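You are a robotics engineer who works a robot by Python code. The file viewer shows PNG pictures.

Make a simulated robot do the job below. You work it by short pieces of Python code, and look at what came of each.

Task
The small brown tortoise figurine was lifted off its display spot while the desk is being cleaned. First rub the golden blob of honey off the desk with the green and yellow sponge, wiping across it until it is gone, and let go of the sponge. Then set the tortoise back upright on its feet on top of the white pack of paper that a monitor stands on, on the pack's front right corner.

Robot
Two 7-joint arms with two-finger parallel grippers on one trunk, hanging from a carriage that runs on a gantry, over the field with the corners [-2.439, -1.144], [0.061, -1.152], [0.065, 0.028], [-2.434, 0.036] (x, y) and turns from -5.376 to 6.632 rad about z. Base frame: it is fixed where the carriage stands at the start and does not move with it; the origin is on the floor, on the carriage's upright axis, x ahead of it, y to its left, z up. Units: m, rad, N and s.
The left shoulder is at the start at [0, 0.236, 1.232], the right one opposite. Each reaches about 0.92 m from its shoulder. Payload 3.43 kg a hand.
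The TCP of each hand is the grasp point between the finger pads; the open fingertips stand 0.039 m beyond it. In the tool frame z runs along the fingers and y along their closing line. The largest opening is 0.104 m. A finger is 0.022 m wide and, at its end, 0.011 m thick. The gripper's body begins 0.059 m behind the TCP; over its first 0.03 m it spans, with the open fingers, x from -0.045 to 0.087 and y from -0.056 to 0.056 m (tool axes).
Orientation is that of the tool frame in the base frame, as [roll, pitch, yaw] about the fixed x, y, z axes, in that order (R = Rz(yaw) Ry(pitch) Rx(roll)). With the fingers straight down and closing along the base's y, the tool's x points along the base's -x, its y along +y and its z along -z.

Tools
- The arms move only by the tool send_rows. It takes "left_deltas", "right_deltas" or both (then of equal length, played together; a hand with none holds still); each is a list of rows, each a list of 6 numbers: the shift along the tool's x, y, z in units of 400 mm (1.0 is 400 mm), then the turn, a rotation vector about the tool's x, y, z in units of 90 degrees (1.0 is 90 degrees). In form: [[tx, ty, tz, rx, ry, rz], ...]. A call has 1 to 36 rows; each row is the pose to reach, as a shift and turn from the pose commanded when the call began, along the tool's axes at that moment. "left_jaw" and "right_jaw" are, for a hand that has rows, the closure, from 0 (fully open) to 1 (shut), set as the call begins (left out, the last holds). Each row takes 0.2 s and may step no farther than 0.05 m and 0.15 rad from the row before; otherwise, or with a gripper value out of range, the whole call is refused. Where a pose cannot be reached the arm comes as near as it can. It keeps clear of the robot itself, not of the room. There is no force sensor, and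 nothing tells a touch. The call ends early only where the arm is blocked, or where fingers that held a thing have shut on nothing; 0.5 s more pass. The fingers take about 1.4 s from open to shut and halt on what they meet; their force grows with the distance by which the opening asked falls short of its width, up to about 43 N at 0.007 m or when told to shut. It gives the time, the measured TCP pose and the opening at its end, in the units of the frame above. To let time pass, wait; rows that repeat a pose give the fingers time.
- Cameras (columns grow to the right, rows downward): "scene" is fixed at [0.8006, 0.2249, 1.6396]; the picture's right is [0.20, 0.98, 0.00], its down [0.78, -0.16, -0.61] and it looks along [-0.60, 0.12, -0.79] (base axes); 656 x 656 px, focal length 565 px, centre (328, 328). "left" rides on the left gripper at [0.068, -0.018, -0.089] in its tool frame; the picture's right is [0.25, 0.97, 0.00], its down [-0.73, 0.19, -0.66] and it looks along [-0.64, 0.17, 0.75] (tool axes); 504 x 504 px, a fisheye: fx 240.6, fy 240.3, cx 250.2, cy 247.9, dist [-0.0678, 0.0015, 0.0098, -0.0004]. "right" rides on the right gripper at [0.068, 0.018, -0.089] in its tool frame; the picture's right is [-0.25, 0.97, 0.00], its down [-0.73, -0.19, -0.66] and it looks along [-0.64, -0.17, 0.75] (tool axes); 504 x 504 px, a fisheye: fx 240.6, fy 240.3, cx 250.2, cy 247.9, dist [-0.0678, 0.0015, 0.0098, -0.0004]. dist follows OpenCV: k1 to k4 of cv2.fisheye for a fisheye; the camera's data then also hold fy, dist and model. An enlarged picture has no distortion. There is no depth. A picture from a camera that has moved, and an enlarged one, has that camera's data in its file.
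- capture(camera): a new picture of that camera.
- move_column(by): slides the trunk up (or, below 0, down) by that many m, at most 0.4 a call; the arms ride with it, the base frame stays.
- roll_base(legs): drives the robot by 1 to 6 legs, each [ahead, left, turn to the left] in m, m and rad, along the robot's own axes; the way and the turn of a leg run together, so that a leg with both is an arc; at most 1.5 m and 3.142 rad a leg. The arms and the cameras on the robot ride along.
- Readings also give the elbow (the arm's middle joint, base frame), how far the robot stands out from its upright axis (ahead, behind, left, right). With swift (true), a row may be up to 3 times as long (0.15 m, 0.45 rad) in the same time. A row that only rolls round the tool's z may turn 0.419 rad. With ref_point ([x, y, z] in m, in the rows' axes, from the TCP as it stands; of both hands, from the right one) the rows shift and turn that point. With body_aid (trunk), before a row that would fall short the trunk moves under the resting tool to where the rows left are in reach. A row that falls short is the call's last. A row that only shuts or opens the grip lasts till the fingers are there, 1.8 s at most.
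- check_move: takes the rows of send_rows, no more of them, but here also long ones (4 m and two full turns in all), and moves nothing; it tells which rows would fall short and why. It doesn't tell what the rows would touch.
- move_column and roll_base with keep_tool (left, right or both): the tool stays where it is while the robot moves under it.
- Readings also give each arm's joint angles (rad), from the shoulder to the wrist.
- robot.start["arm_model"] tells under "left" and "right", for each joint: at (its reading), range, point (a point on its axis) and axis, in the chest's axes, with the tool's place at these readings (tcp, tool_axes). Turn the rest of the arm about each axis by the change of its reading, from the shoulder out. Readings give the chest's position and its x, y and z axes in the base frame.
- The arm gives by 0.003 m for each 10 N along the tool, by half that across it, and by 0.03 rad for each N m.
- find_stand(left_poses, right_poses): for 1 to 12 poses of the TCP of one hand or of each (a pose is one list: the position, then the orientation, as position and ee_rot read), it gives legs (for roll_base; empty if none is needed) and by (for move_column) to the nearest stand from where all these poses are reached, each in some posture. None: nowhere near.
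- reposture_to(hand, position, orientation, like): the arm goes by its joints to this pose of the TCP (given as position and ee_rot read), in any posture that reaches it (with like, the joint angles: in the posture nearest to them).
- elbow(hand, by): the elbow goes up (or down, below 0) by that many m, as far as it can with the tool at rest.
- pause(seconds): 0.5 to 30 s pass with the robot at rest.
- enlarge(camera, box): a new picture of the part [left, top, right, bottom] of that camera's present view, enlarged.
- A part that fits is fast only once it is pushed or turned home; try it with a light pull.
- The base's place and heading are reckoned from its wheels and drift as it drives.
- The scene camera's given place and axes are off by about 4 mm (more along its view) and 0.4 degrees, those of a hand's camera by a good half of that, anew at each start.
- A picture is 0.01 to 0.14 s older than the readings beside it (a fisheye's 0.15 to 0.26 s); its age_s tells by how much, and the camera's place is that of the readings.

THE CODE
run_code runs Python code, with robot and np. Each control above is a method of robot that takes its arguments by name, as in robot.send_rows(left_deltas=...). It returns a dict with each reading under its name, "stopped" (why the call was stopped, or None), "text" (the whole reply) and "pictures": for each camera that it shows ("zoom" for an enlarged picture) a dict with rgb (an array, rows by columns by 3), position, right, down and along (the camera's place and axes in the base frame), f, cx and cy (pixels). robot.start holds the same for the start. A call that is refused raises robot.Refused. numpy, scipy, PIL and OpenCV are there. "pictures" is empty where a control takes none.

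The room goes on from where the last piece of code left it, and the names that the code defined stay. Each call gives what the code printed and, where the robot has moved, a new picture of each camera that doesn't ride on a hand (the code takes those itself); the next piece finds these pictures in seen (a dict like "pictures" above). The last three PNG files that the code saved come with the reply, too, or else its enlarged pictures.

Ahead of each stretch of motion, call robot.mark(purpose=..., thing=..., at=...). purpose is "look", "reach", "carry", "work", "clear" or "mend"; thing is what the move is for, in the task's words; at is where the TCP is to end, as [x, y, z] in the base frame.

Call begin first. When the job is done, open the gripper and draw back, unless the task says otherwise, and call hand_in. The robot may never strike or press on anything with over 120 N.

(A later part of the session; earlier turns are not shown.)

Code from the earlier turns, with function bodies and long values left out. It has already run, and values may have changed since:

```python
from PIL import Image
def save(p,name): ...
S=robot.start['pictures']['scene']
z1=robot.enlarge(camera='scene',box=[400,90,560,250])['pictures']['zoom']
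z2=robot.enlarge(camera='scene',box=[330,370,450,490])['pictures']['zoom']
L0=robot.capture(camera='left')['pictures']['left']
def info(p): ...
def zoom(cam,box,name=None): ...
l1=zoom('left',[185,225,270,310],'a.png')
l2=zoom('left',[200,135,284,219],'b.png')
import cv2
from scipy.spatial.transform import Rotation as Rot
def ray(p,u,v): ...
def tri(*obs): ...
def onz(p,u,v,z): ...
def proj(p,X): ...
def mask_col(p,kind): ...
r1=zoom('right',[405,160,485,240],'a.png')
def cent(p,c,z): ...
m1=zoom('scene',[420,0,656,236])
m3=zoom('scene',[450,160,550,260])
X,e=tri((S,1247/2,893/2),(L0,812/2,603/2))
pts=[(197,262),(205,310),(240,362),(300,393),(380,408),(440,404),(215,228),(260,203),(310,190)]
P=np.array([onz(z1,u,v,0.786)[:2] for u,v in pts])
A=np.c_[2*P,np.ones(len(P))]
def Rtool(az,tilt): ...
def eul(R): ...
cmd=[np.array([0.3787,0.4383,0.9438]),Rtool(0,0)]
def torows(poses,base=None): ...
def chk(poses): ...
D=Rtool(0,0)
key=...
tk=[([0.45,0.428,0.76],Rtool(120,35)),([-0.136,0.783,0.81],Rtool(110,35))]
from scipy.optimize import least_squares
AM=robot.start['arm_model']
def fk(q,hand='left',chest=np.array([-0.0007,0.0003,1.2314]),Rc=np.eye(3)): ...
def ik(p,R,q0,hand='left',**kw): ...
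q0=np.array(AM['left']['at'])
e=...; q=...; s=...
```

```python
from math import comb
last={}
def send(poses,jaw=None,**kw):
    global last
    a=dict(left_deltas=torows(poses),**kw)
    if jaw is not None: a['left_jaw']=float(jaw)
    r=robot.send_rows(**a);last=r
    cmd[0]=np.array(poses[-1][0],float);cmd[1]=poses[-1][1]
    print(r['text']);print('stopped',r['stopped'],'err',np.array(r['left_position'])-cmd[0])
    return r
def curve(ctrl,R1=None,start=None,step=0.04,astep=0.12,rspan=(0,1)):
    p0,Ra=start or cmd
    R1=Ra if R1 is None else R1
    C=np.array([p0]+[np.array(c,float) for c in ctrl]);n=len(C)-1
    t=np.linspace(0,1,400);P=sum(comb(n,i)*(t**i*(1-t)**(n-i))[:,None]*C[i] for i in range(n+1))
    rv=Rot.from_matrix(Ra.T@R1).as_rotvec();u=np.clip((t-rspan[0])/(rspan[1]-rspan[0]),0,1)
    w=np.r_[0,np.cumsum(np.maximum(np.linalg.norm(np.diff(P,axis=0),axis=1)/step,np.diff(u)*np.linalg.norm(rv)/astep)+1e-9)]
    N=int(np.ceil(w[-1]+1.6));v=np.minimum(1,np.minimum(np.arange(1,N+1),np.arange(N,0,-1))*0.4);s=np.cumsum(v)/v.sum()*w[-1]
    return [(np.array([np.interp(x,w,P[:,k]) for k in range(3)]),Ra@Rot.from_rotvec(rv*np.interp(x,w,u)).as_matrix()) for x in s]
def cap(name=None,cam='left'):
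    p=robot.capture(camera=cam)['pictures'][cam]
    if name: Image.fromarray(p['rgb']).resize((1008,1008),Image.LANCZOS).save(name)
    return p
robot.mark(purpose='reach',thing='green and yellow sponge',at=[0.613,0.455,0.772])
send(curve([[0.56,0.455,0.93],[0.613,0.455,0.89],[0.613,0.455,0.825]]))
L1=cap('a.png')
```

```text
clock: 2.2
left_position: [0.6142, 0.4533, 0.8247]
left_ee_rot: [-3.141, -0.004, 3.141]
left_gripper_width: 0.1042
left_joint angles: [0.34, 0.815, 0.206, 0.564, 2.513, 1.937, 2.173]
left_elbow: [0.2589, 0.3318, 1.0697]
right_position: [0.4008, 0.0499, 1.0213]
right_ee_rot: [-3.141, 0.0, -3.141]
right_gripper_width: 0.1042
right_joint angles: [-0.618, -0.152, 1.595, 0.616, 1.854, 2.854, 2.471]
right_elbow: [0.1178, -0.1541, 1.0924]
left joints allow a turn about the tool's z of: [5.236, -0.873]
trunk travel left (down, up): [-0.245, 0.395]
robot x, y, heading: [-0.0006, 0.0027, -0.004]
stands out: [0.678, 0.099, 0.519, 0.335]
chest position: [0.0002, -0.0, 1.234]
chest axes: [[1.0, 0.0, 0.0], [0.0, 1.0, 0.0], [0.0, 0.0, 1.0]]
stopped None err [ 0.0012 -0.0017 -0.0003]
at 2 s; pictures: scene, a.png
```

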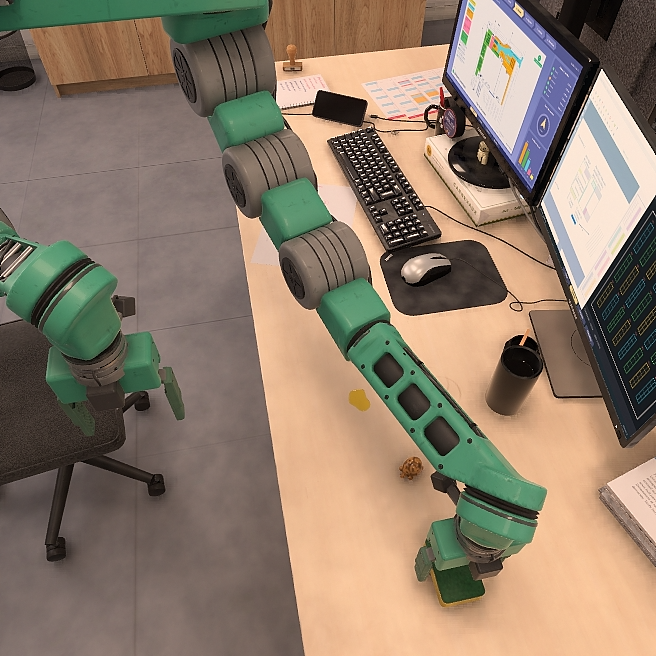

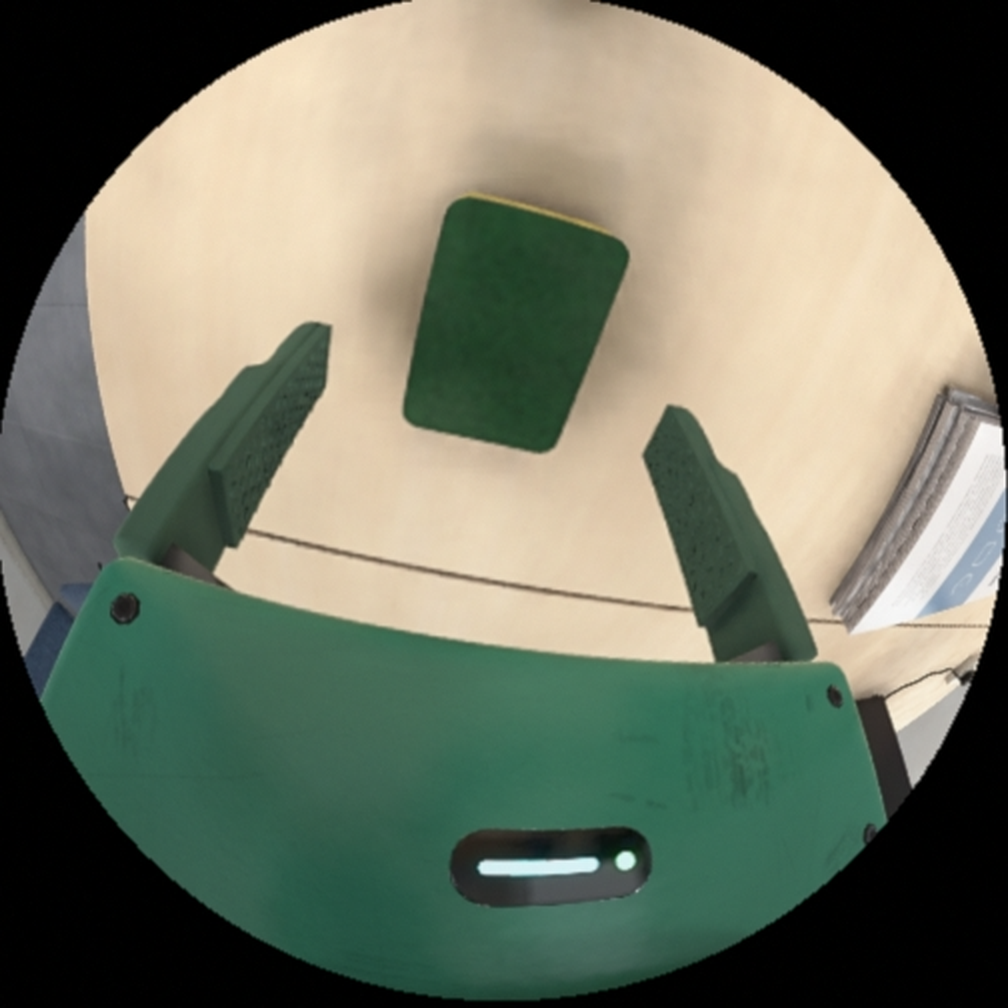

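```python
L1=cap()
L1m=dict(L1);im=np.full_like(L1['rgb'],255);im[85:235,190:320]=L1['rgb'][85:235,190:320];L1m['rgb']=im
c=mask_col(L1m,'green')
for z in (0.75,0.755,0.76):
    P=np.array([onz(L1,u,v,z)[:2] for u,v in c]);print(z,P.min(0),P.max(0),cv2.minAreaRect((P*1000).astype(np.float32)))
# seam of the desk in two views
for z in (0.72,0.725,0.73):
    print(z,onz(L1,450/2,572/2,z),onz(l1,60,490,z),onz(r1,250,395,z))
Rm=Rot.from_euler('xyz',last['left_ee_rot']).as_matrix();pm=np.array(last['left_position'])
for x in (-0.011,-0.007,0.007,0.011):
    print(x,[2*proj(L1,pm+Rm@np.array([x,y,0.039])) for y in (-0.052,0.052)])
```

```text
0.75 [0.5622 0.4224] [0.6571 0.4871] ((609.6122436523438, 454.6380310058594), (64.48487854003906, 94.75833129882812), 89.63848114013672)
0.755 [0.5617 0.4228] [0.6537 0.4855] ((607.7215576171875, 454.0578308105469), (62.509212493896484, 91.8552017211914), 89.63845825195312)
0.76 [0.5613 0.4232] [0.6504 0.484 ] ((605.8307495117188, 453.47760009765625), (60.533607482910156, 88.95207214355469), 89.63843536376953)
0.72 [0.779  0.4642 0.72  ] [0.7918 0.4083 0.72  ] [0.7922 0.6307 0.72  ]
0.725 [0.7731 0.4635 0.725 ] [0.7842 0.4084 0.725 ] [0.7863 0.6234 0.725 ]
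0.73 [0.7671 0.4627 0.73  ] [0.7765 0.4086 0.73  ] [0.7804 0.6162 0.73  ]
-0.011 [array([330.1977, 387.7332]), array([640.3998, 454.8838])]
-0.007 [array([331.0936, 376.747 ]), array([645.1797, 445.6866])]
0.007 [array([335.0473, 336.2913]), array([662.3548, 411.8986])]
0.011 [array([336.4331, 324.1946]), array([667.364 , 401.8125])]
at 2 s; pictures: none, as the robot has not moved
```

```python
S1=seen['scene'];s1z=zoom('scene',[400,510,510,620]);pose1=(pm,Rm)
L1z=zoom('left',[180,85,330,235])
robot.mark(purpose='reach',thing='green and yellow sponge',at=[0.611,0.4555,0.772])
send(curve([[0.611,0.4555,0.772]],step=0.025))
L2=cap();s2z=zoom('scene',[400,510,510,620],'a.png');pose2=(np.array(last['left_position']),Rot.from_euler('xyz',last['left_ee_rot']).as_matrix())
send([tuple(cmd)],jaw=0.48)
L3=cap('b.png');s3z=zoom('scene',[400,510,510,620]);r3=zoom('right',[415,160,475,220],'c.png')
```

```text
clock: 3.3
left_position: [0.6106, 0.4523, 0.7735]
left_ee_rot: [-3.141, -0.002, 3.141]
left_gripper_width: 0.1042
left_joint angles: [0.342, 0.895, 0.065, 0.483, 2.606, 1.74, 2.265]
left_elbow: [0.2654, 0.3317, 1.0726]
right_position: [0.401, 0.0499, 1.0213]
right_ee_rot: [-3.141, 0.0, -3.141]
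right_gripper_width: 0.1042
right_joint angles: [-0.618, -0.152, 1.595, 0.616, 1.854, 2.854, 2.471]
right_elbow: [0.1178, -0.1541, 1.0924]
left joints allow a turn about the tool's z of: [5.236, -0.698]
trunk travel left (down, up): [-0.245, 0.395]
robot x, y, heading: [-0.0006, 0.0027, -0.004]
stands out: [0.675, 0.099, 0.52, 0.335]
chest position: [0.0004, -0.0, 1.234]
chest axes: [[1.0, 0.0, 0.0], [0.0, 1.0, 0.0], [0.0, 0.0, 1.0]]
stopped None err [-0.0004 -0.0032  0.0015]
clock: 4.7
left_position: [0.6107, 0.4524, 0.7738]
left_ee_rot: [-3.141, 0.0, 3.142]
left_gripper_width: 0.0548
left_joint angles: [0.342, 0.894, 0.066, 0.487, 2.606, 1.74, 2.264]
left_elbow: [0.2631, 0.3283, 1.0726]
right_position: [0.4009, 0.0499, 1.0213]
right_ee_rot: [-3.141, 0.0, -3.141]
right_gripper_width: 0.1042
right_joint angles: [-0.618, -0.152, 1.595, 0.616, 1.854, 2.854, 2.471]
right_elbow: [0.1139, -0.154, 1.0938]
left joints allow a turn about the tool's z of: [5.236, -0.698]
trunk travel left (down, up): [-0.245, 0.395]
robot x, y, heading: [-0.0006, 0.0027, -0.004]
stands out: [0.675, 0.099, 0.516, 0.335]
chest position: [0.0003, -0.0, 1.234]
chest axes: [[1.0, 0.0, 0.0], [0.0, 1.0, 0.0], [0.0, 0.0, 1.0]]
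stopped None err [-0.0003 -0.0031  0.0018]
at 5 s; pictures: scene, a.png, b.png, c.png
```

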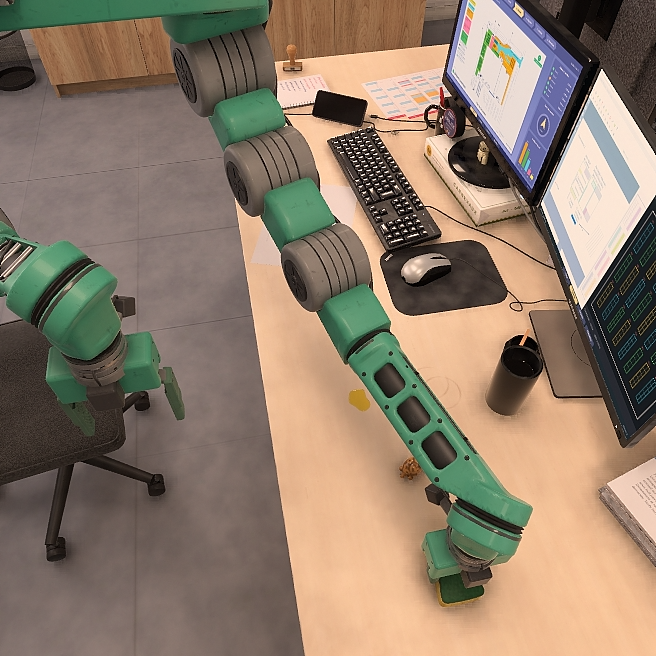

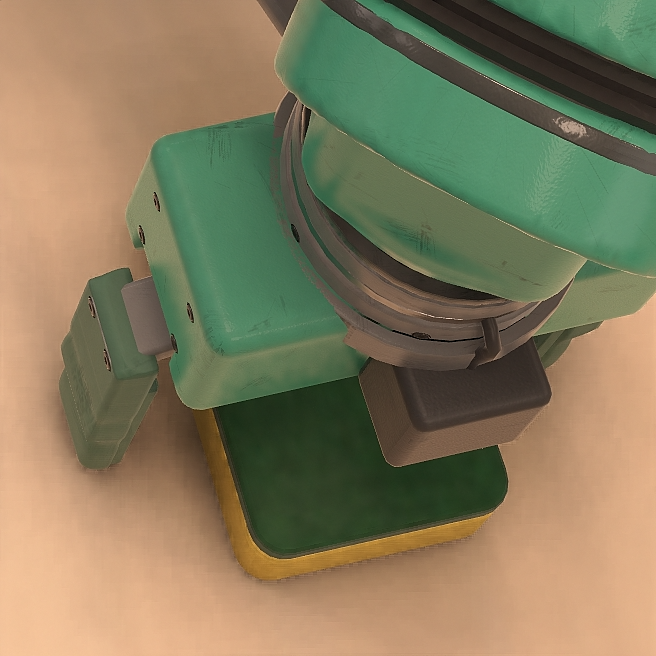

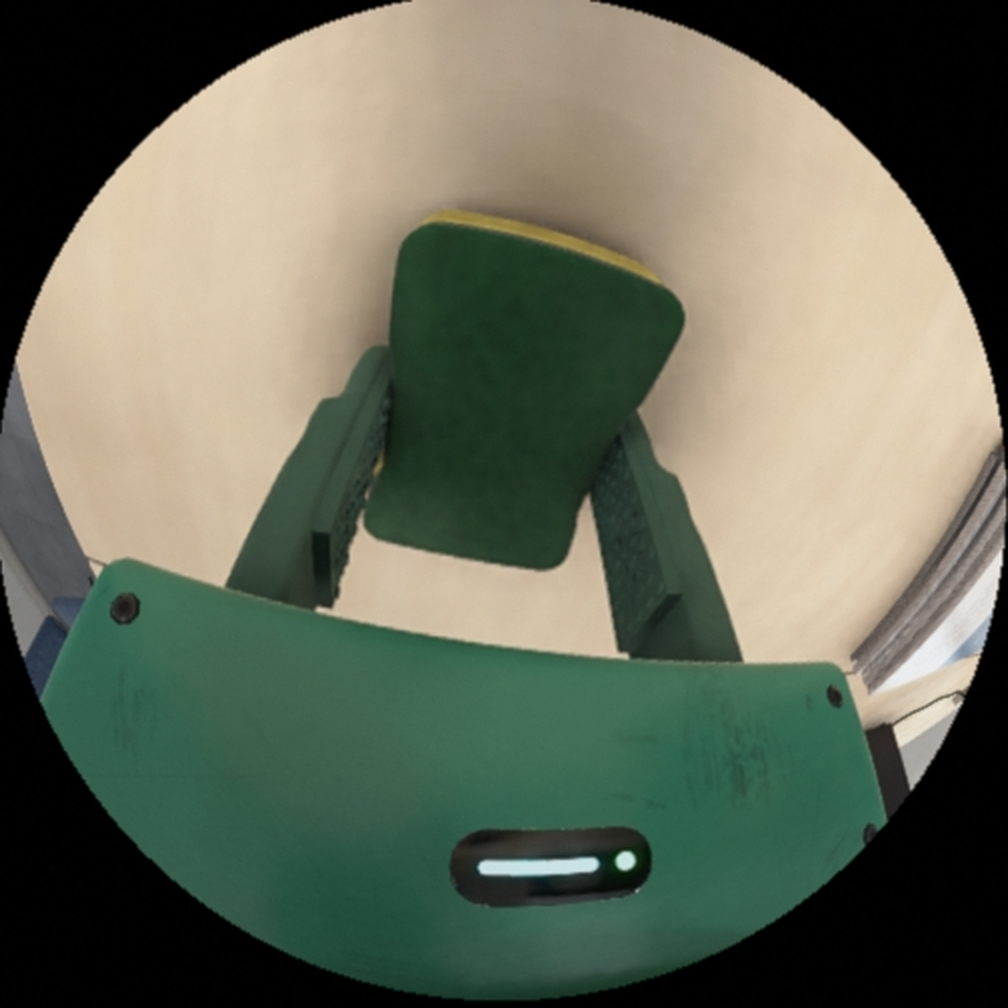

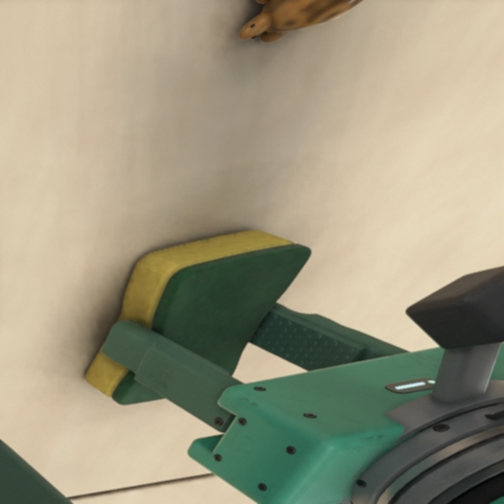

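```python
def rebase():
    cmd[0]=np.array(last['left_position'],float)
def send(poses,jaw=None,**kw):
    global last
    a=dict(left_deltas=torows(poses),**kw)
    if jaw is not None: a['left_jaw']=float(jaw)
    r=robot.send_rows(**a);last=r
    cmd[0]=np.array(poses[-1][0],float);cmd[1]=poses[-1][1]
    print('\n'.join(l for l in r['text'].split('\n') if not l.startswith(('right','chest axes','stands','trunk','robot x'))));print('stopped',r['stopped'],'err',np.array(r['left_position'])-cmd[0])
    return r
def mpose(): return (np.array(last['left_position']),Rot.from_euler('xyz',last['left_ee_rot']).as_matrix())
rebase()
send([tuple(cmd)],jaw=0.60)
L4=cap('b.png');r4=zoom('right',[415,160,475,220],'c.png');s4z=zoom('scene',[400,510,510,620],'a.png')
for P_,box in ((L0,(235,300,200,255)),(L1,(85,235,190,320)),(L2,(100,290,178,345))):
    m=dict(P_);im=np.full_like(P_['rgb'],255);im[box[0]:box[1],box[2]:box[3]]=P_['rgb'][box[0]:box[1],box[2]:box[3]];m['rgb']=im
    c=mask_col(m,'green')
    for z in (0.745,0.75,0.755):
        P=np.array([onz(P_,u,v,z)[:2] for u,v in c]);print(z,P.min(0),P.max(0))
```

```text
clock: 6.5
left_position: [0.6106, 0.4523, 0.7736]
left_ee_rot: [-3.141, 0.0, 3.142]
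left_gripper_width: 0.0447
left_joint angles: [0.342, 0.894, 0.066, 0.487, 2.606, 1.74, 2.265]
left_elbow: [0.2631, 0.3283, 1.0726]
left joints allow a turn about the tool's z of: [5.236, -0.698]
chest position: [0.0003, -0.0, 1.234]
stopped None err [-0.0001 -0.0001 -0.0002]
0.745 [0.5714 0.4207] [0.6728 0.4871]
0.75 [0.5669 0.4206] [0.6665 0.4859]
0.755 [0.5624 0.4206] [0.6602 0.4847]
0.745 [0.5626 0.422 ] [0.6604 0.4887]
0.75 [0.5622 0.4224] [0.6571 0.4871]
0.755 [0.5617 0.4228] [0.6537 0.4855]
0.745 [0.5595 0.4189] [0.6632 0.4895]
0.75 [0.5588 0.4195] [0.658  0.4871]
0.755 [0.5581 0.4202] [0.6527 0.4847]
at 7 s; pictures: scene, b.png, c.png, a.png
```

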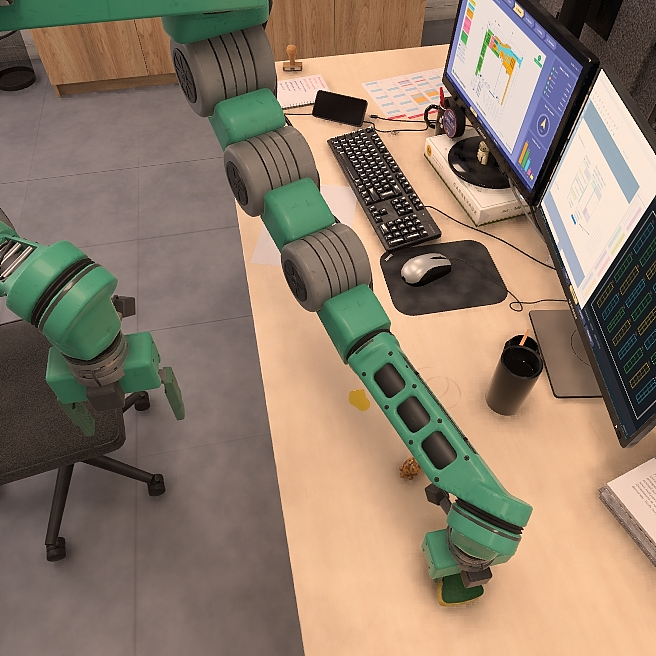

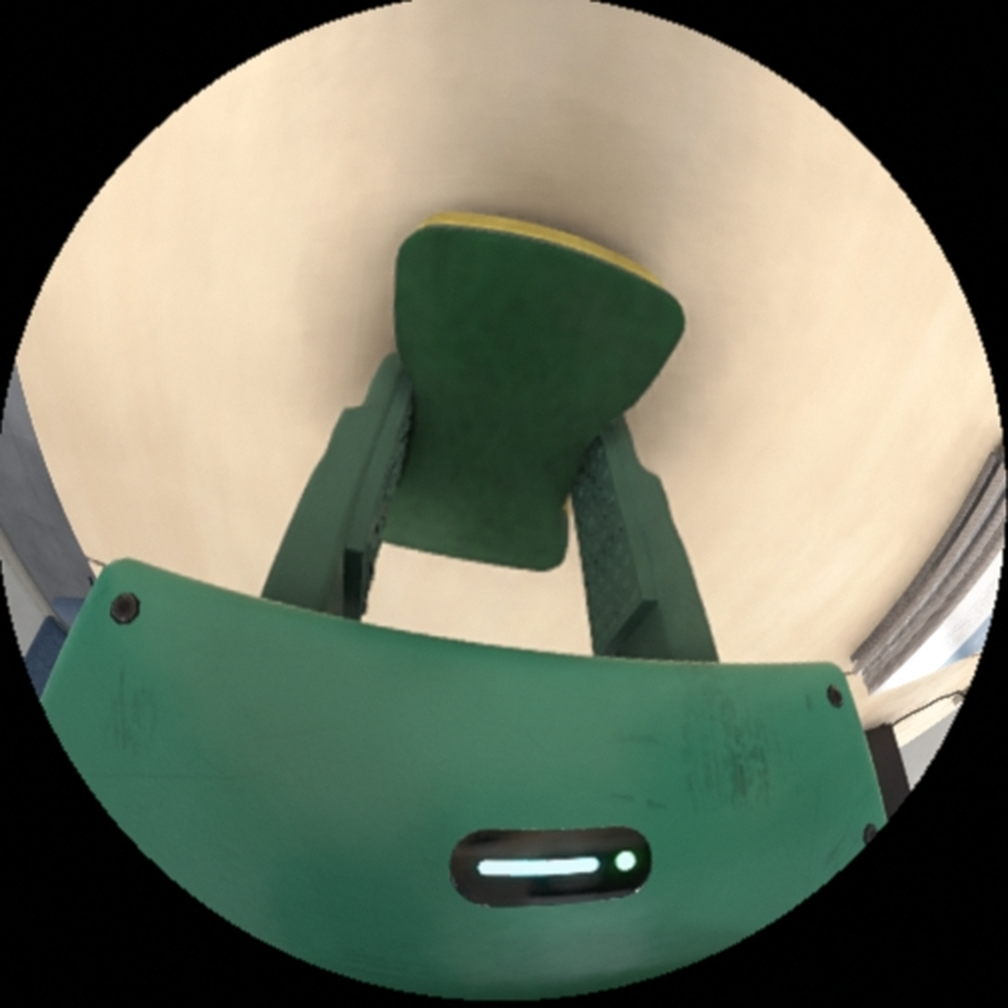

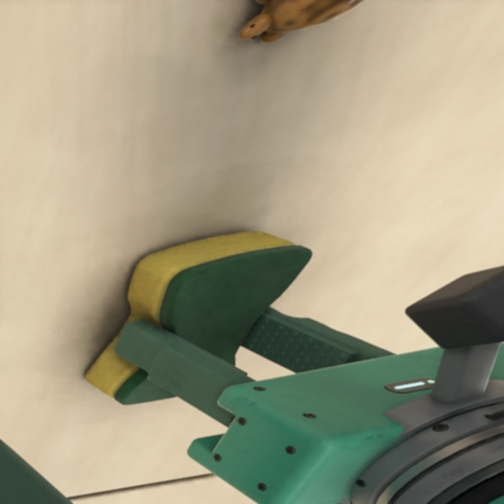

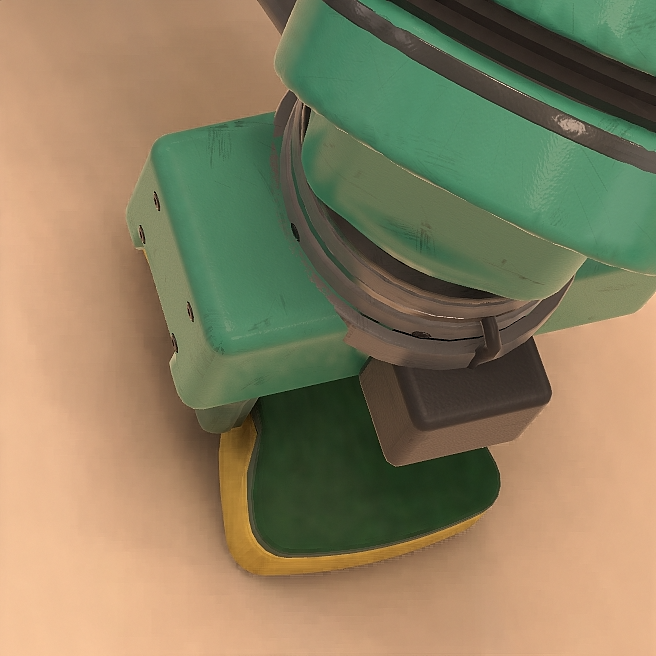

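```python
robot.mark(purpose='carry',thing='green and yellow sponge',at=[0.352,0.386,0.774])
path=curve([[0.61,0.452,0.87],[0.48,0.41,0.85],[0.36,0.386,0.87],[0.352,0.386,0.774]])
print(np.array([p for p,_ in path]))
send(path)
L5=cap('a.png');rebase()
if last['stopped'] is None and last['left_gripper_width']>0.043:
    robot.mark(purpose='work',thing='golden blob of honey',at=[0.215,0.386,0.7695])
    w=[(np.array([0.352,0.386,0.7695]),D)]
    w+=curve([[0.215,0.386,0.7695]],start=w[0],step=0.022)
    send(w)
    L6=cap('b.png');zoom('scene',[300,330,420,450],'c.png')
```

```text
[[0.6093 0.4519 0.7883]
 [0.5976 0.4482 0.8145]
 [0.5692 0.4397 0.8354]
 [0.5356 0.43   0.8457]
 [0.5007 0.4204 0.85  ]
 [0.4653 0.4112 0.85  ]
 [0.4301 0.4024 0.8457]
 [0.3961 0.3946 0.8353]
 [0.3673 0.3885 0.8142]
 [0.3544 0.3862 0.7884]
 [0.352  0.386  0.774 ]]
clock: 9.1
left_position: [0.3546, 0.3871, 0.7738]
left_ee_rot: [3.14, -0.002, -3.14]
left_gripper_width: 0.0421
left_joint angles: [0.401, -0.398, 0.621, 1.583, 2.314, 2.274, 1.916]
left_elbow: [0.0092, 0.2406, 0.9387]
left joints allow a turn about the tool's z of: [5.061, -1.047]
chest position: [0.0004, -0.0, 1.234]
stopped None err [ 0.0026  0.0011 -0.0002]
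at 9 s; pictures: scene, a.png
```

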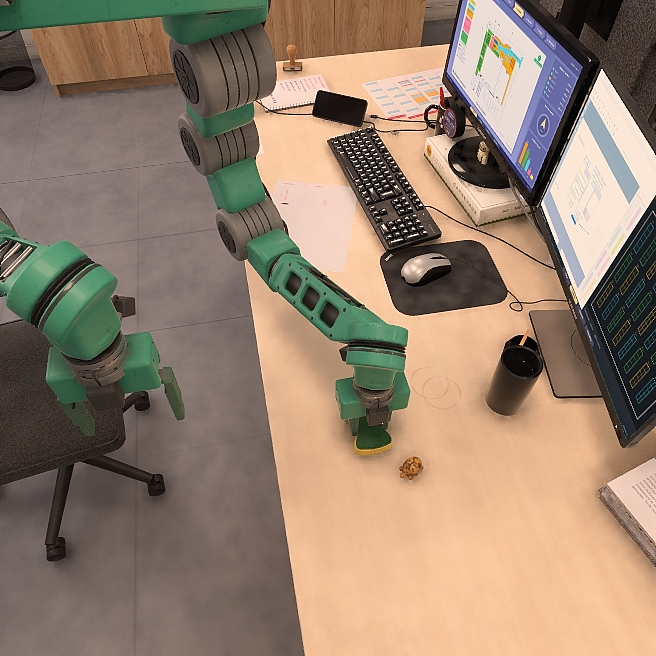

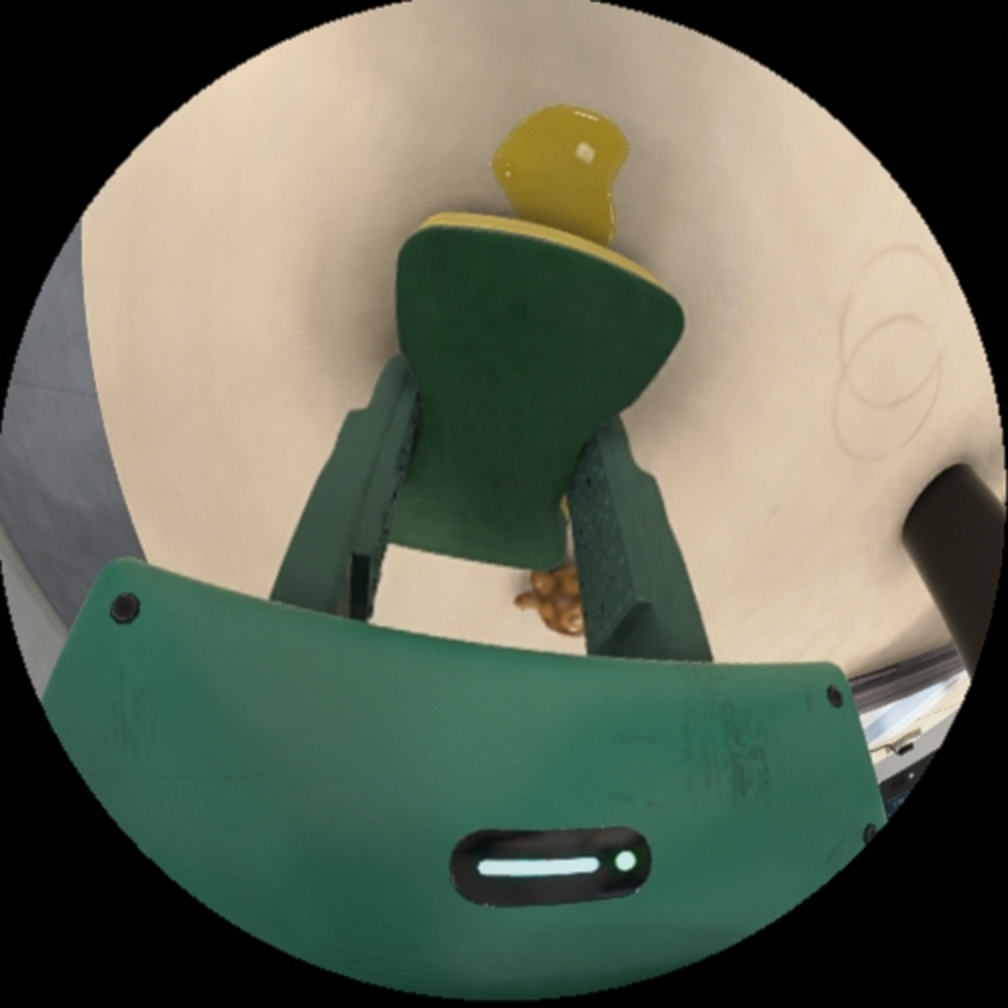

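```python
L5z=zoom('left',[235,40,325,130])
for z in (0.72,0.725,0.73):
    c=mask_col(L5z,'honey');P=np.array([onz(L5z,u,v,z)[:2] for u,v in c]);print(z,P.min(0),P.max(0))
robot.mark(purpose='work',thing='golden blob of honey',at=[0.35,0.386,0.7695])
w=[(np.array([0.353,0.386,0.772]),D),(np.array([0.351,0.386,0.7695]),D)]
w+=curve([[0.225,0.386,0.7695]],start=w[-1],step=0.022)
w+=curve([[0.352,0.386,0.7695]],start=w[-1],step=0.022)
send(w,jaw=0.67)
L6=cap('b.png');zoom('scene',[320,370,440,490],'c.png');zoom('right',[380,50,460,130],'a.png');
```

```text
0.72 [0.2625 0.3674] [0.3037 0.4048]
0.725 [0.2634 0.3675] [0.3031 0.4035]
0.73 [0.2642 0.3675] [0.3025 0.4022]
clock: 13.6
left_position: [0.3514, 0.3863, 0.7683]
left_ee_rot: [3.139, -0.001, -3.141]
left_gripper_width: 0.036
left_joint angles: [0.405, -0.394, 0.592, 1.604, 2.327, 2.257, 1.925]
left_elbow: [0.0069, 0.2349, 0.9357]
left joints allow a turn about the tool's z of: [5.061, -1.047]
chest position: [0.0004, 0.0001, 1.234]
stopped None err [-0.0006  0.0003 -0.0012]
at 14 s; pictures: scene, b.png, c.png, a.png
```

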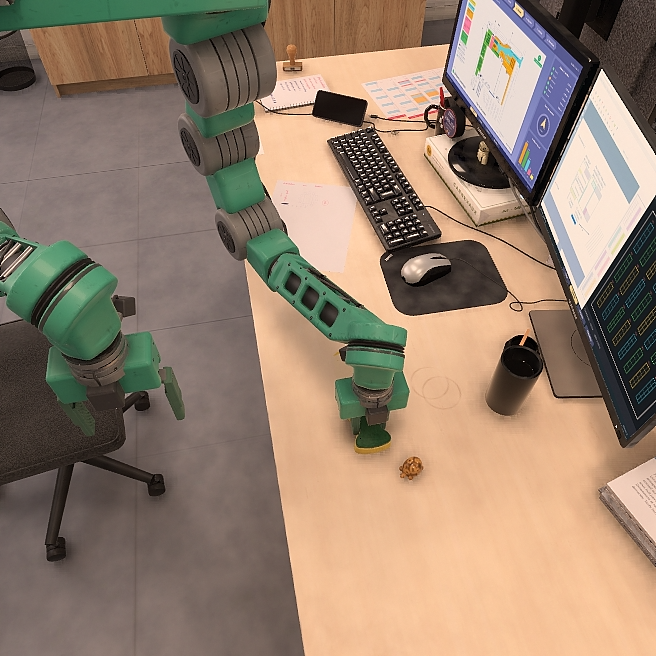

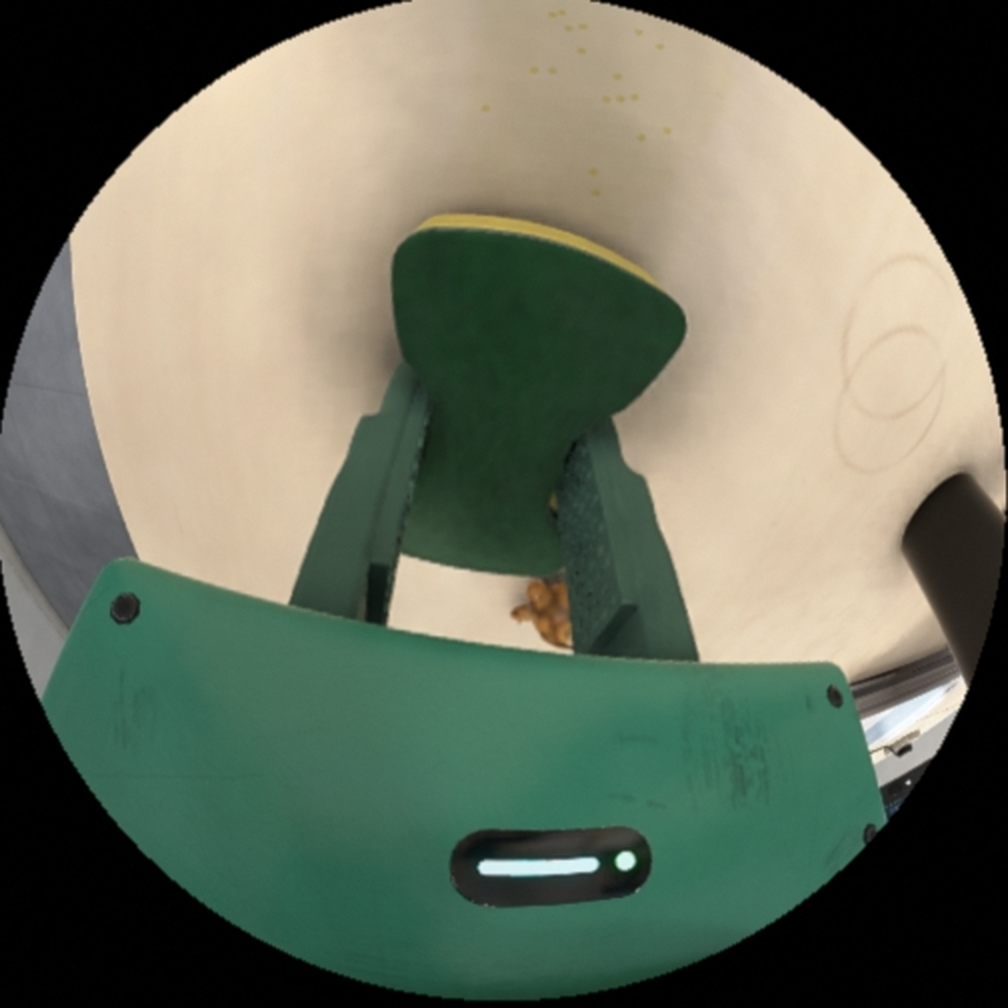

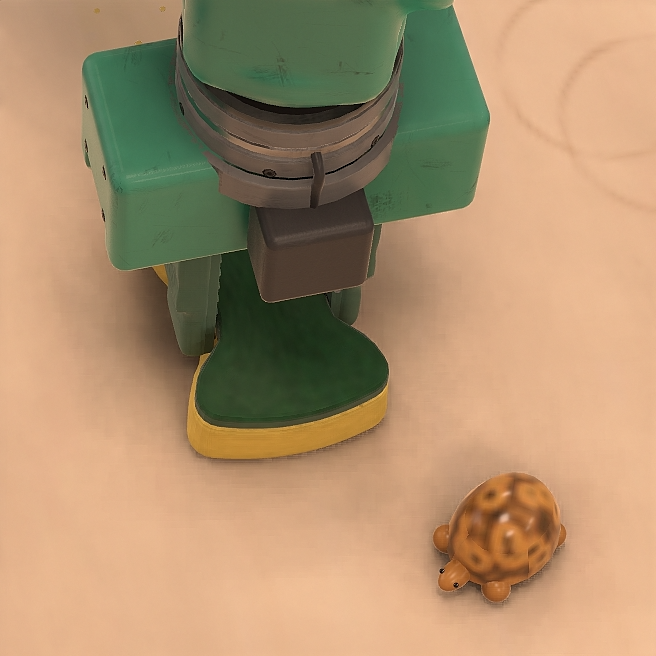

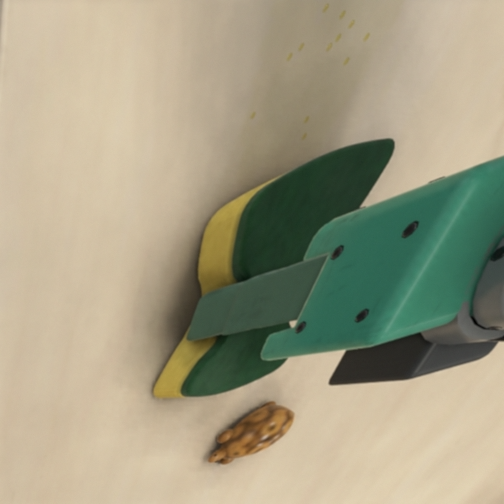

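```python
sz=zoom('scene',[290,300,400,410],'a.png')
rz=zoom('right',[370,40,440,110],'b.png')
lz=zoom('left',[230,0,350,120],'c.png')
for u,v in [(486,108),(553,14),(562,12),(660,46),(667,131),(596,192),(534,70)]:
    print(onz(L6,u/2,v/2,0.725))
for x in (0.15,0.18,0.2,0.25):
    print(x,proj(sz,[x,0.386,0.725]),proj(rz,[x,0.386,0.725]))
```

```text
[0.2687 0.361  0.725 ]
[0.2333 0.3694 0.725 ]
[0.2318 0.3714 0.725 ]
[0.2318 0.3988 0.725 ]
[0.2585 0.4083 0.725 ]
[0.2849 0.3955 0.725 ]
[0.2535 0.3697 0.725 ]
0.15 [309.6363 239.1311] [ 501.3325 -510.3358]
0.18 [329.0587 310.7707] [ 421.6283 -290.8016]
0.2 [342.3565 359.8196] [ 379.4369 -174.5911]
0.25 [376.8921 487.2037] [299.1797  46.4663]
at 14 s; pictures: a.png, b.png, c.png
```

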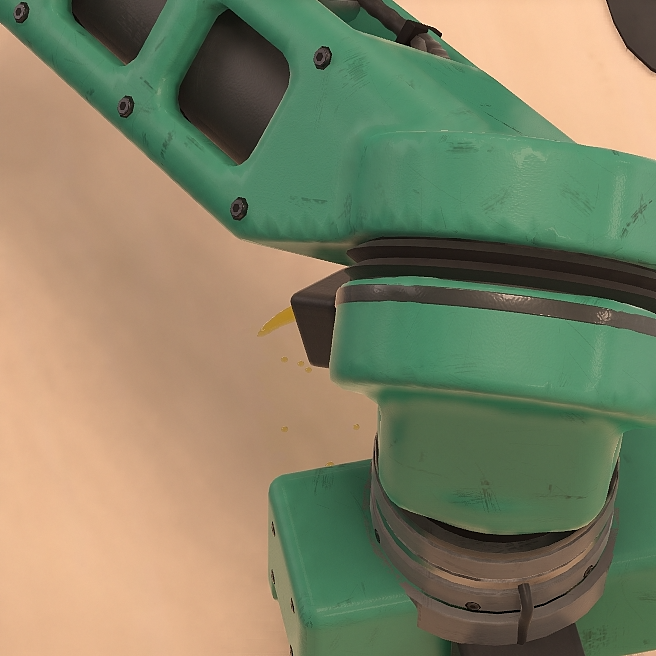

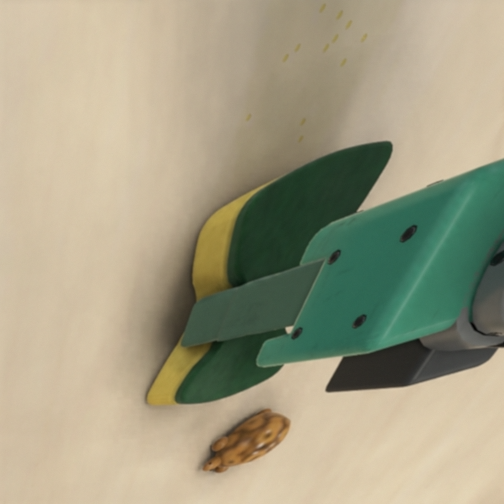

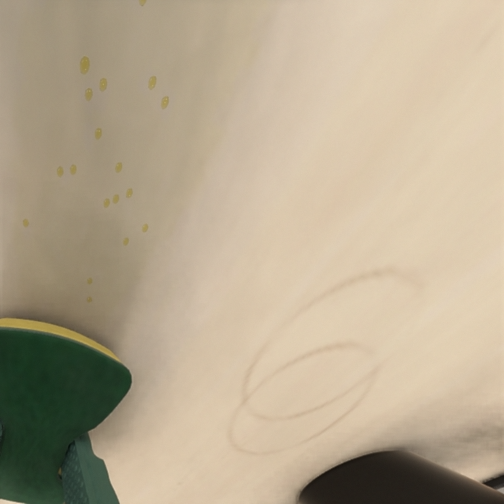

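```python
print([onz(sz,u,v,0.725) for u,v in [(260,333),(290,309),(292,320),(285,359),(285,429)]])
rz=zoom('right',[350,10,430,90],'b.png')
sz2=zoom('scene',[320,335,370,385],'a.png')
lz=zoom('left',[250,0,320,70],'c.png')
print('mousepad',onz(seen['scene'],395,315,0.725),onz(seen['scene'],381,255,0.725),'paper',onz(seen['scene'],343,272,0.725))
```

```text
[array([0.1841, 0.3618, 0.725 ]), array([0.1767, 0.3735, 0.725 ]), array([0.1811, 0.3732, 0.725 ]), array([0.1959, 0.3677, 0.725 ]), array([0.2225, 0.3619, 0.725 ])]
mousepad [0.1089 0.5078 0.725 ] [-0.0655  0.5239  0.725 ] paper [-0.0315  0.4283  0.725 ]
at 14 s; pictures: b.png, a.png, c.png
```

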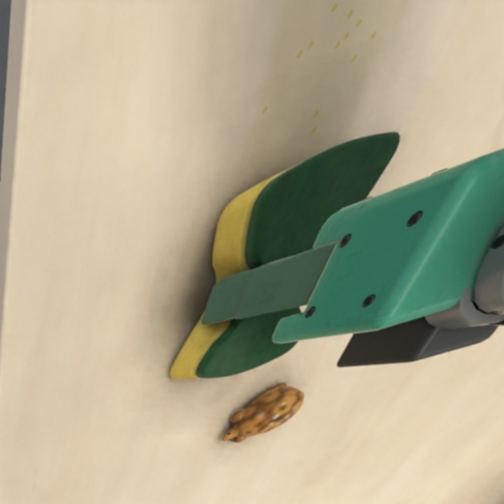

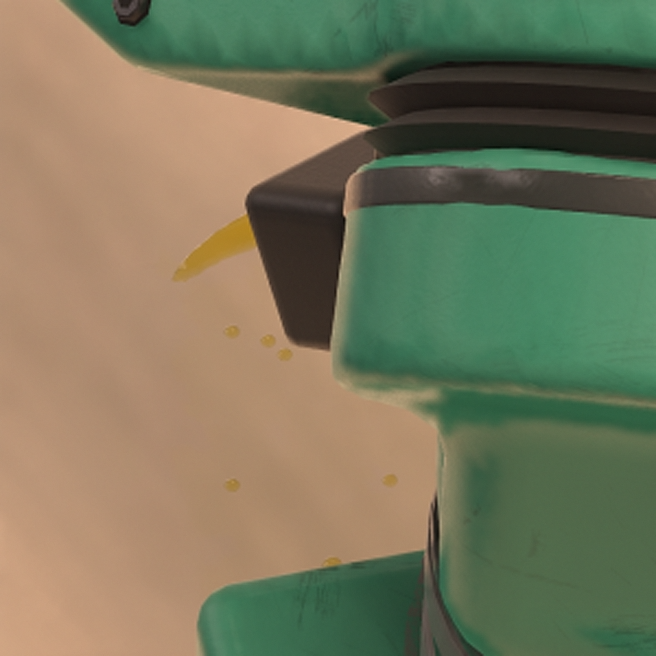

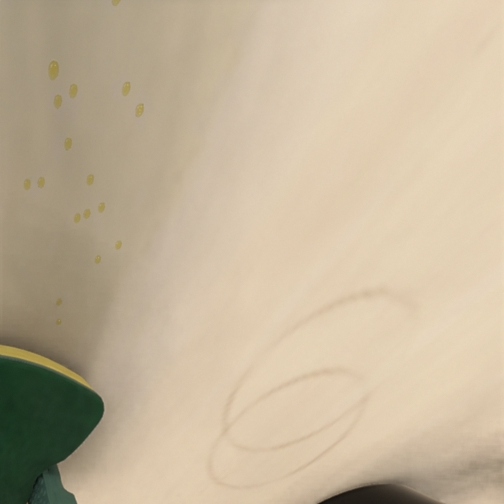

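```python
rebase();ZW=0.7687
w=curve([[0.26,0.386,ZW]],step=0.018)
w+=curve([[0.24,0.386,0.795],[0.16,0.386,0.80],[0.155,0.386,ZW]],start=w[-1],step=0.03)
w+=curve([[0.352,0.386,ZW]],start=w[-1],step=0.013)
print(len(w))
r=chk(w)
if 'every row' in r['text']:
    robot.mark(purpose='work',thing='golden blob of honey',at=[0.352,0.386,ZW])
    send(w)
    L7=cap('b.png');sz=zoom('scene',[280,290,400,410],'a.png');zoom('scene',[320,370,440,490],'c.png')
```

```text
30
every row is in reach
clock: 20.2
left_position: [0.3512, 0.386, 0.7686]
left_ee_rot: [3.139, 0.001, -3.141]
left_gripper_width: 0.036
left_joint angles: [0.403, -0.377, 0.559, 1.625, 2.321, 2.264, 1.922]
left_elbow: [0.0047, 0.2393, 0.9309]
left joints allow a turn about the tool's z of: [5.061, -1.047]
chest position: [0.0002, -0.0, 1.234]
stopped None err [-0.0008  0.     -0.0001]
at 21 s; pictures: scene, b.png, a.png, c.png
```

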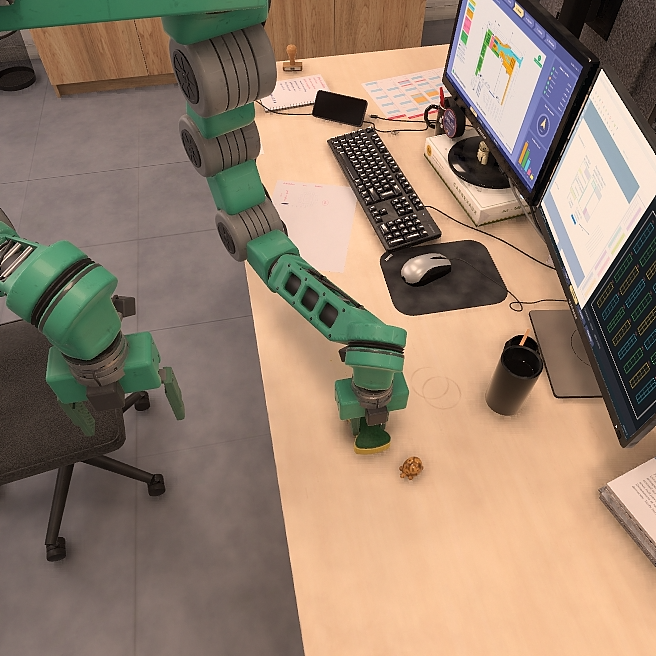

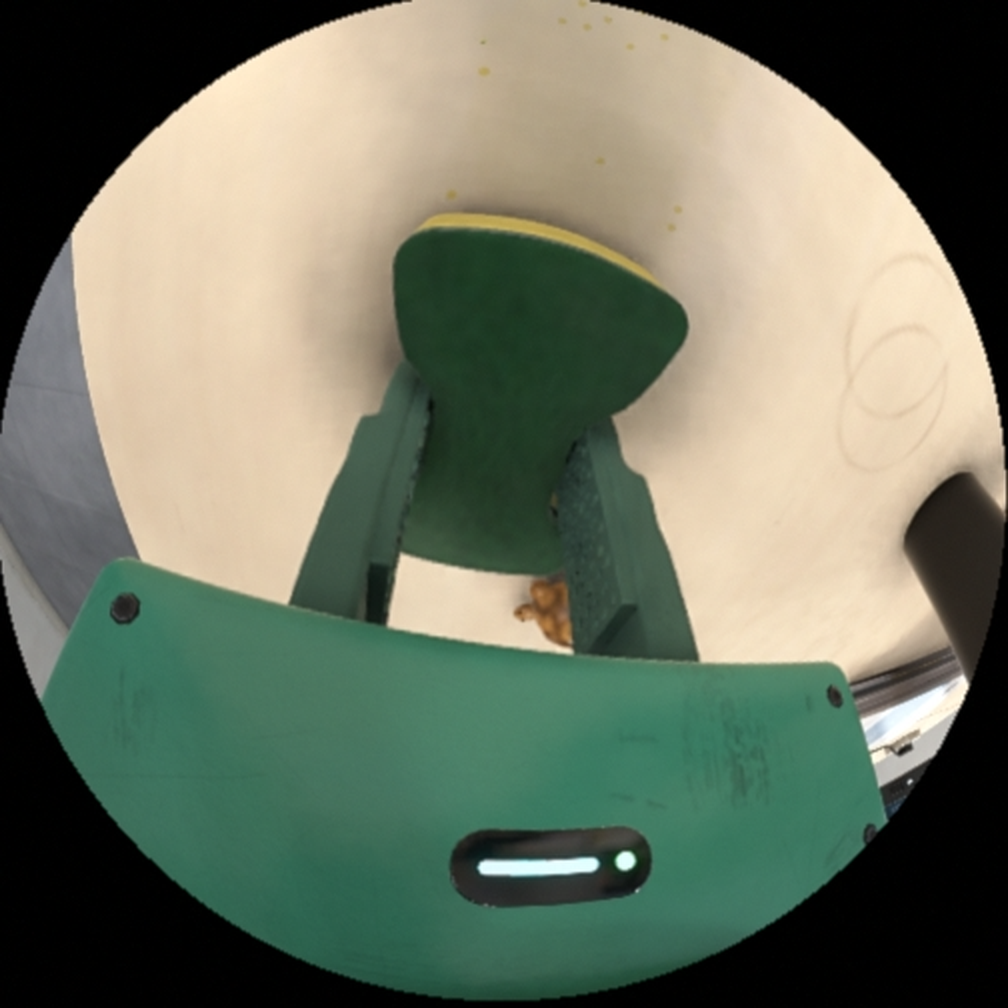

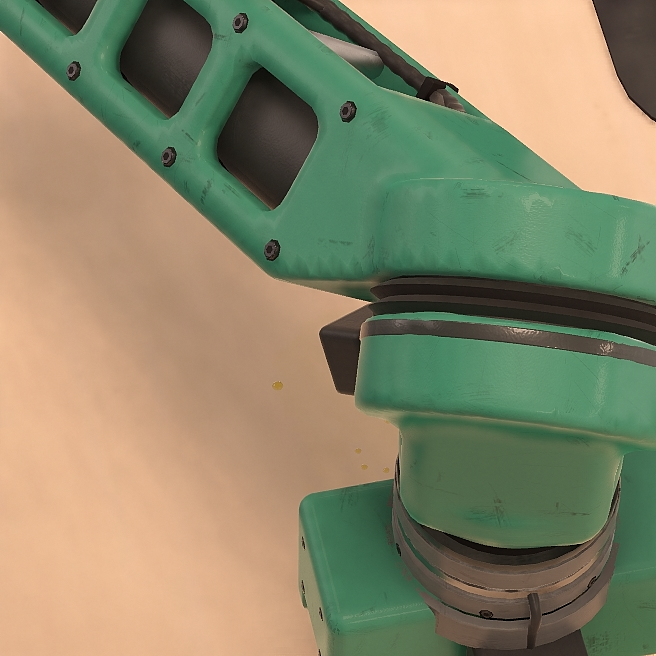

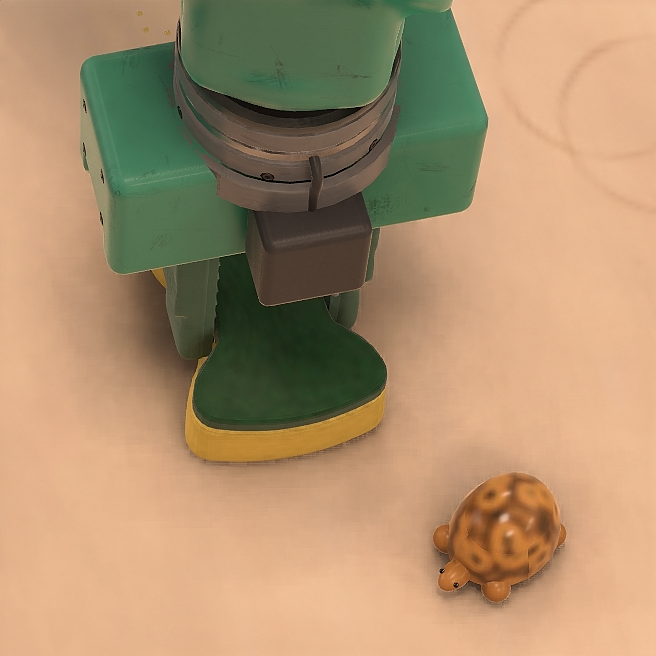

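```python
for u,v in [(483,42),(484,71),(451,194),(562,21),(582,3),(587,27),(607,20),(631,46),(665,37),(600,161),(678,210),(672,227)]:
    print(onz(L7,u/2,v/2,0.725))
print([onz(sz,u,v,0.725) for u,v in [(278,385),(358,451),(364,467),(386,470)]])
print(tri((L7,562/2,21/2),(sz,364,467)))
rz=zoom('right',[350,10,430,90],'b.png')
lz=zoom('left',[215,10,345,140],'c.png')
```

```text
[0.249  0.3537 0.725 ]
[0.2583 0.3564 0.725 ]
[0.2969 0.3575 0.725 ]
[0.236  0.3711 0.725 ]
[0.2278 0.3743 0.725 ]
[0.2356 0.3776 0.725 ]
[0.231  0.3819 0.725 ]
[0.2369 0.3901 0.725 ]
[0.2292 0.3979 0.725 ]
[0.2762 0.3924 0.725 ]
[0.2816 0.4176 0.725 ]
[0.2874 0.4177 0.725 ]
[array([0.1937, 0.3543, 0.725 ]), array([0.2268, 0.3762, 0.725 ]), array([0.2337, 0.3768, 0.725 ]), array([0.2364, 0.3841, 0.725 ])]
(array([0.2437, 0.3722, 0.743 ]), [0.0019, 0.0019])
at 21 s; pictures: b.png, c.png
```

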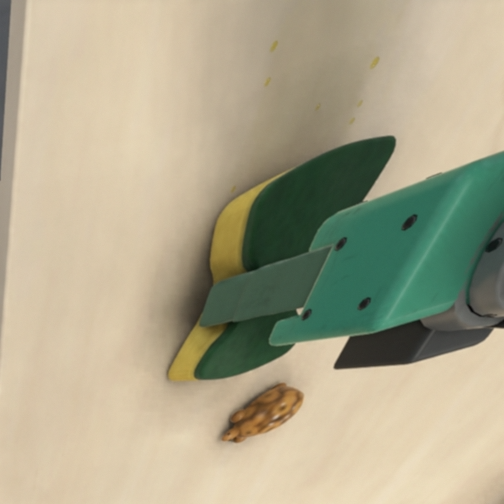

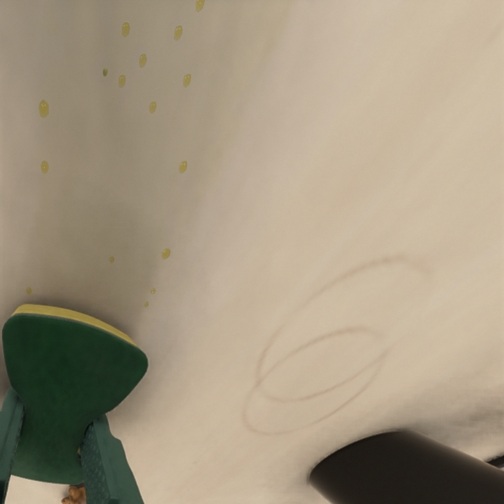

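```python
def specks(p,thr=6,reg=((0.05,0.43),(0.3,0.47)),maxa=400):
    lab=cv2.cvtColor(p['rgb'],cv2.COLOR_RGB2LAB)
    b=cv2.GaussianBlur(lab[...,2].astype(np.float32),(0,0),0.7);bg=cv2.medianBlur(lab[...,2],31).astype(np.float32)
    n,l,st,c=cv2.connectedComponentsWithStats(((b-bg)>thr).astype(np.uint8));out=[]
    for i in range(1,n):
        if 3<=st[i,4]<maxa:
            X=onz(p,c[i][0],c[i][1],0.725)
            if reg[0][0]<X[0]<reg[0][1] and reg[1][0]<X[1]<reg[1][1]: out.append([X[0],X[1],round(c[i][0]),round(c[i][1]),st[i,4]])
    return np.array(out)
print(specks(lz));print(specks(L7));print(specks(sz))
```

```text
[[  0.2186   0.3936 199.       4.      78.    ]
 [  0.2272   0.3744 125.      29.      98.    ]
 [  0.2236   0.3901 178.      32.      94.    ]
 [  0.2302   0.3819 142.      60.      76.    ]
 [  0.2349   0.3711 105.      71.      29.    ]
 [  0.2349   0.377  121.      80.      75.    ]
 [  0.2294   0.3976 187.      80.      79.    ]
 [  0.2464   0.3534  43.     108.     152.    ]
 [  0.2365   0.3894 152.     107.      74.    ]
 [  0.2582   0.3564  44.     167.      83.    ]
 [  0.2447   0.4074 183.     166.      83.    ]
 [  0.2676   0.4154 165.     253.      80.    ]
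 [  0.2759   0.3923 111.     260.      23.    ]
 [  0.297    0.3571  29.     290.      31.    ]
 [  0.2813   0.4172 153.     291.      23.    ]
 [  0.2871   0.417  146.     304.      21.    ]
 [  0.3932   0.4164  78.     451.       6.    ]]
[[  0.2278   0.374  290.       1.      14.    ]
 [  0.2358   0.3709 281.      10.       8.    ]
 [  0.2306   0.3816 303.       9.       5.    ]
 [  0.2354   0.3773 293.      13.       9.    ]
 [  0.229    0.3974 332.      18.      10.    ]
 [  0.2371   0.3896 315.      23.      13.    ]
 [  0.2582   0.3562 242.      35.      29.    ]
 [  0.276    0.3921 300.      80.      11.    ]
 [  0.2969   0.3574 225.      97.      24.    ]
 [  0.2814   0.4171 338.     104.      13.    ]
 [  0.2873   0.417  335.     113.       9.    ]]
[[  0.0757   0.45   460.      94.       5.    ]
 [  0.1646   0.3899 358.     304.     156.    ]
 [  0.1759   0.4173 438.     317.     383.    ]
 [  0.182    0.4361 492.     321.       8.    ]
 [  0.177    0.3887 362.     332.      44.    ]
 [  0.1873   0.4512 536.     326.       3.    ]
 [  0.1926   0.4654 578.     332.      76.    ]
 [  0.1938   0.354  277.     385.      86.    ]
 [  0.2038   0.3788 351.     397.       5.    ]
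 [  0.2168   0.3889 387.     422.       9.    ]
 [  0.2266   0.3761 358.     451.      19.    ]
 [  0.2335   0.3768 364.     467.      28.    ]
 [  0.2377   0.3843 388.     473.      60.    ]
 [  0.2907   0.4376 574.     575.     115.    ]
 [  0.2898   0.4041 478.     590.     231.    ]
 [  0.2948   0.4185 523.     595.       3.    ]]
at 21 s; pictures: none, as the robot has not moved
```

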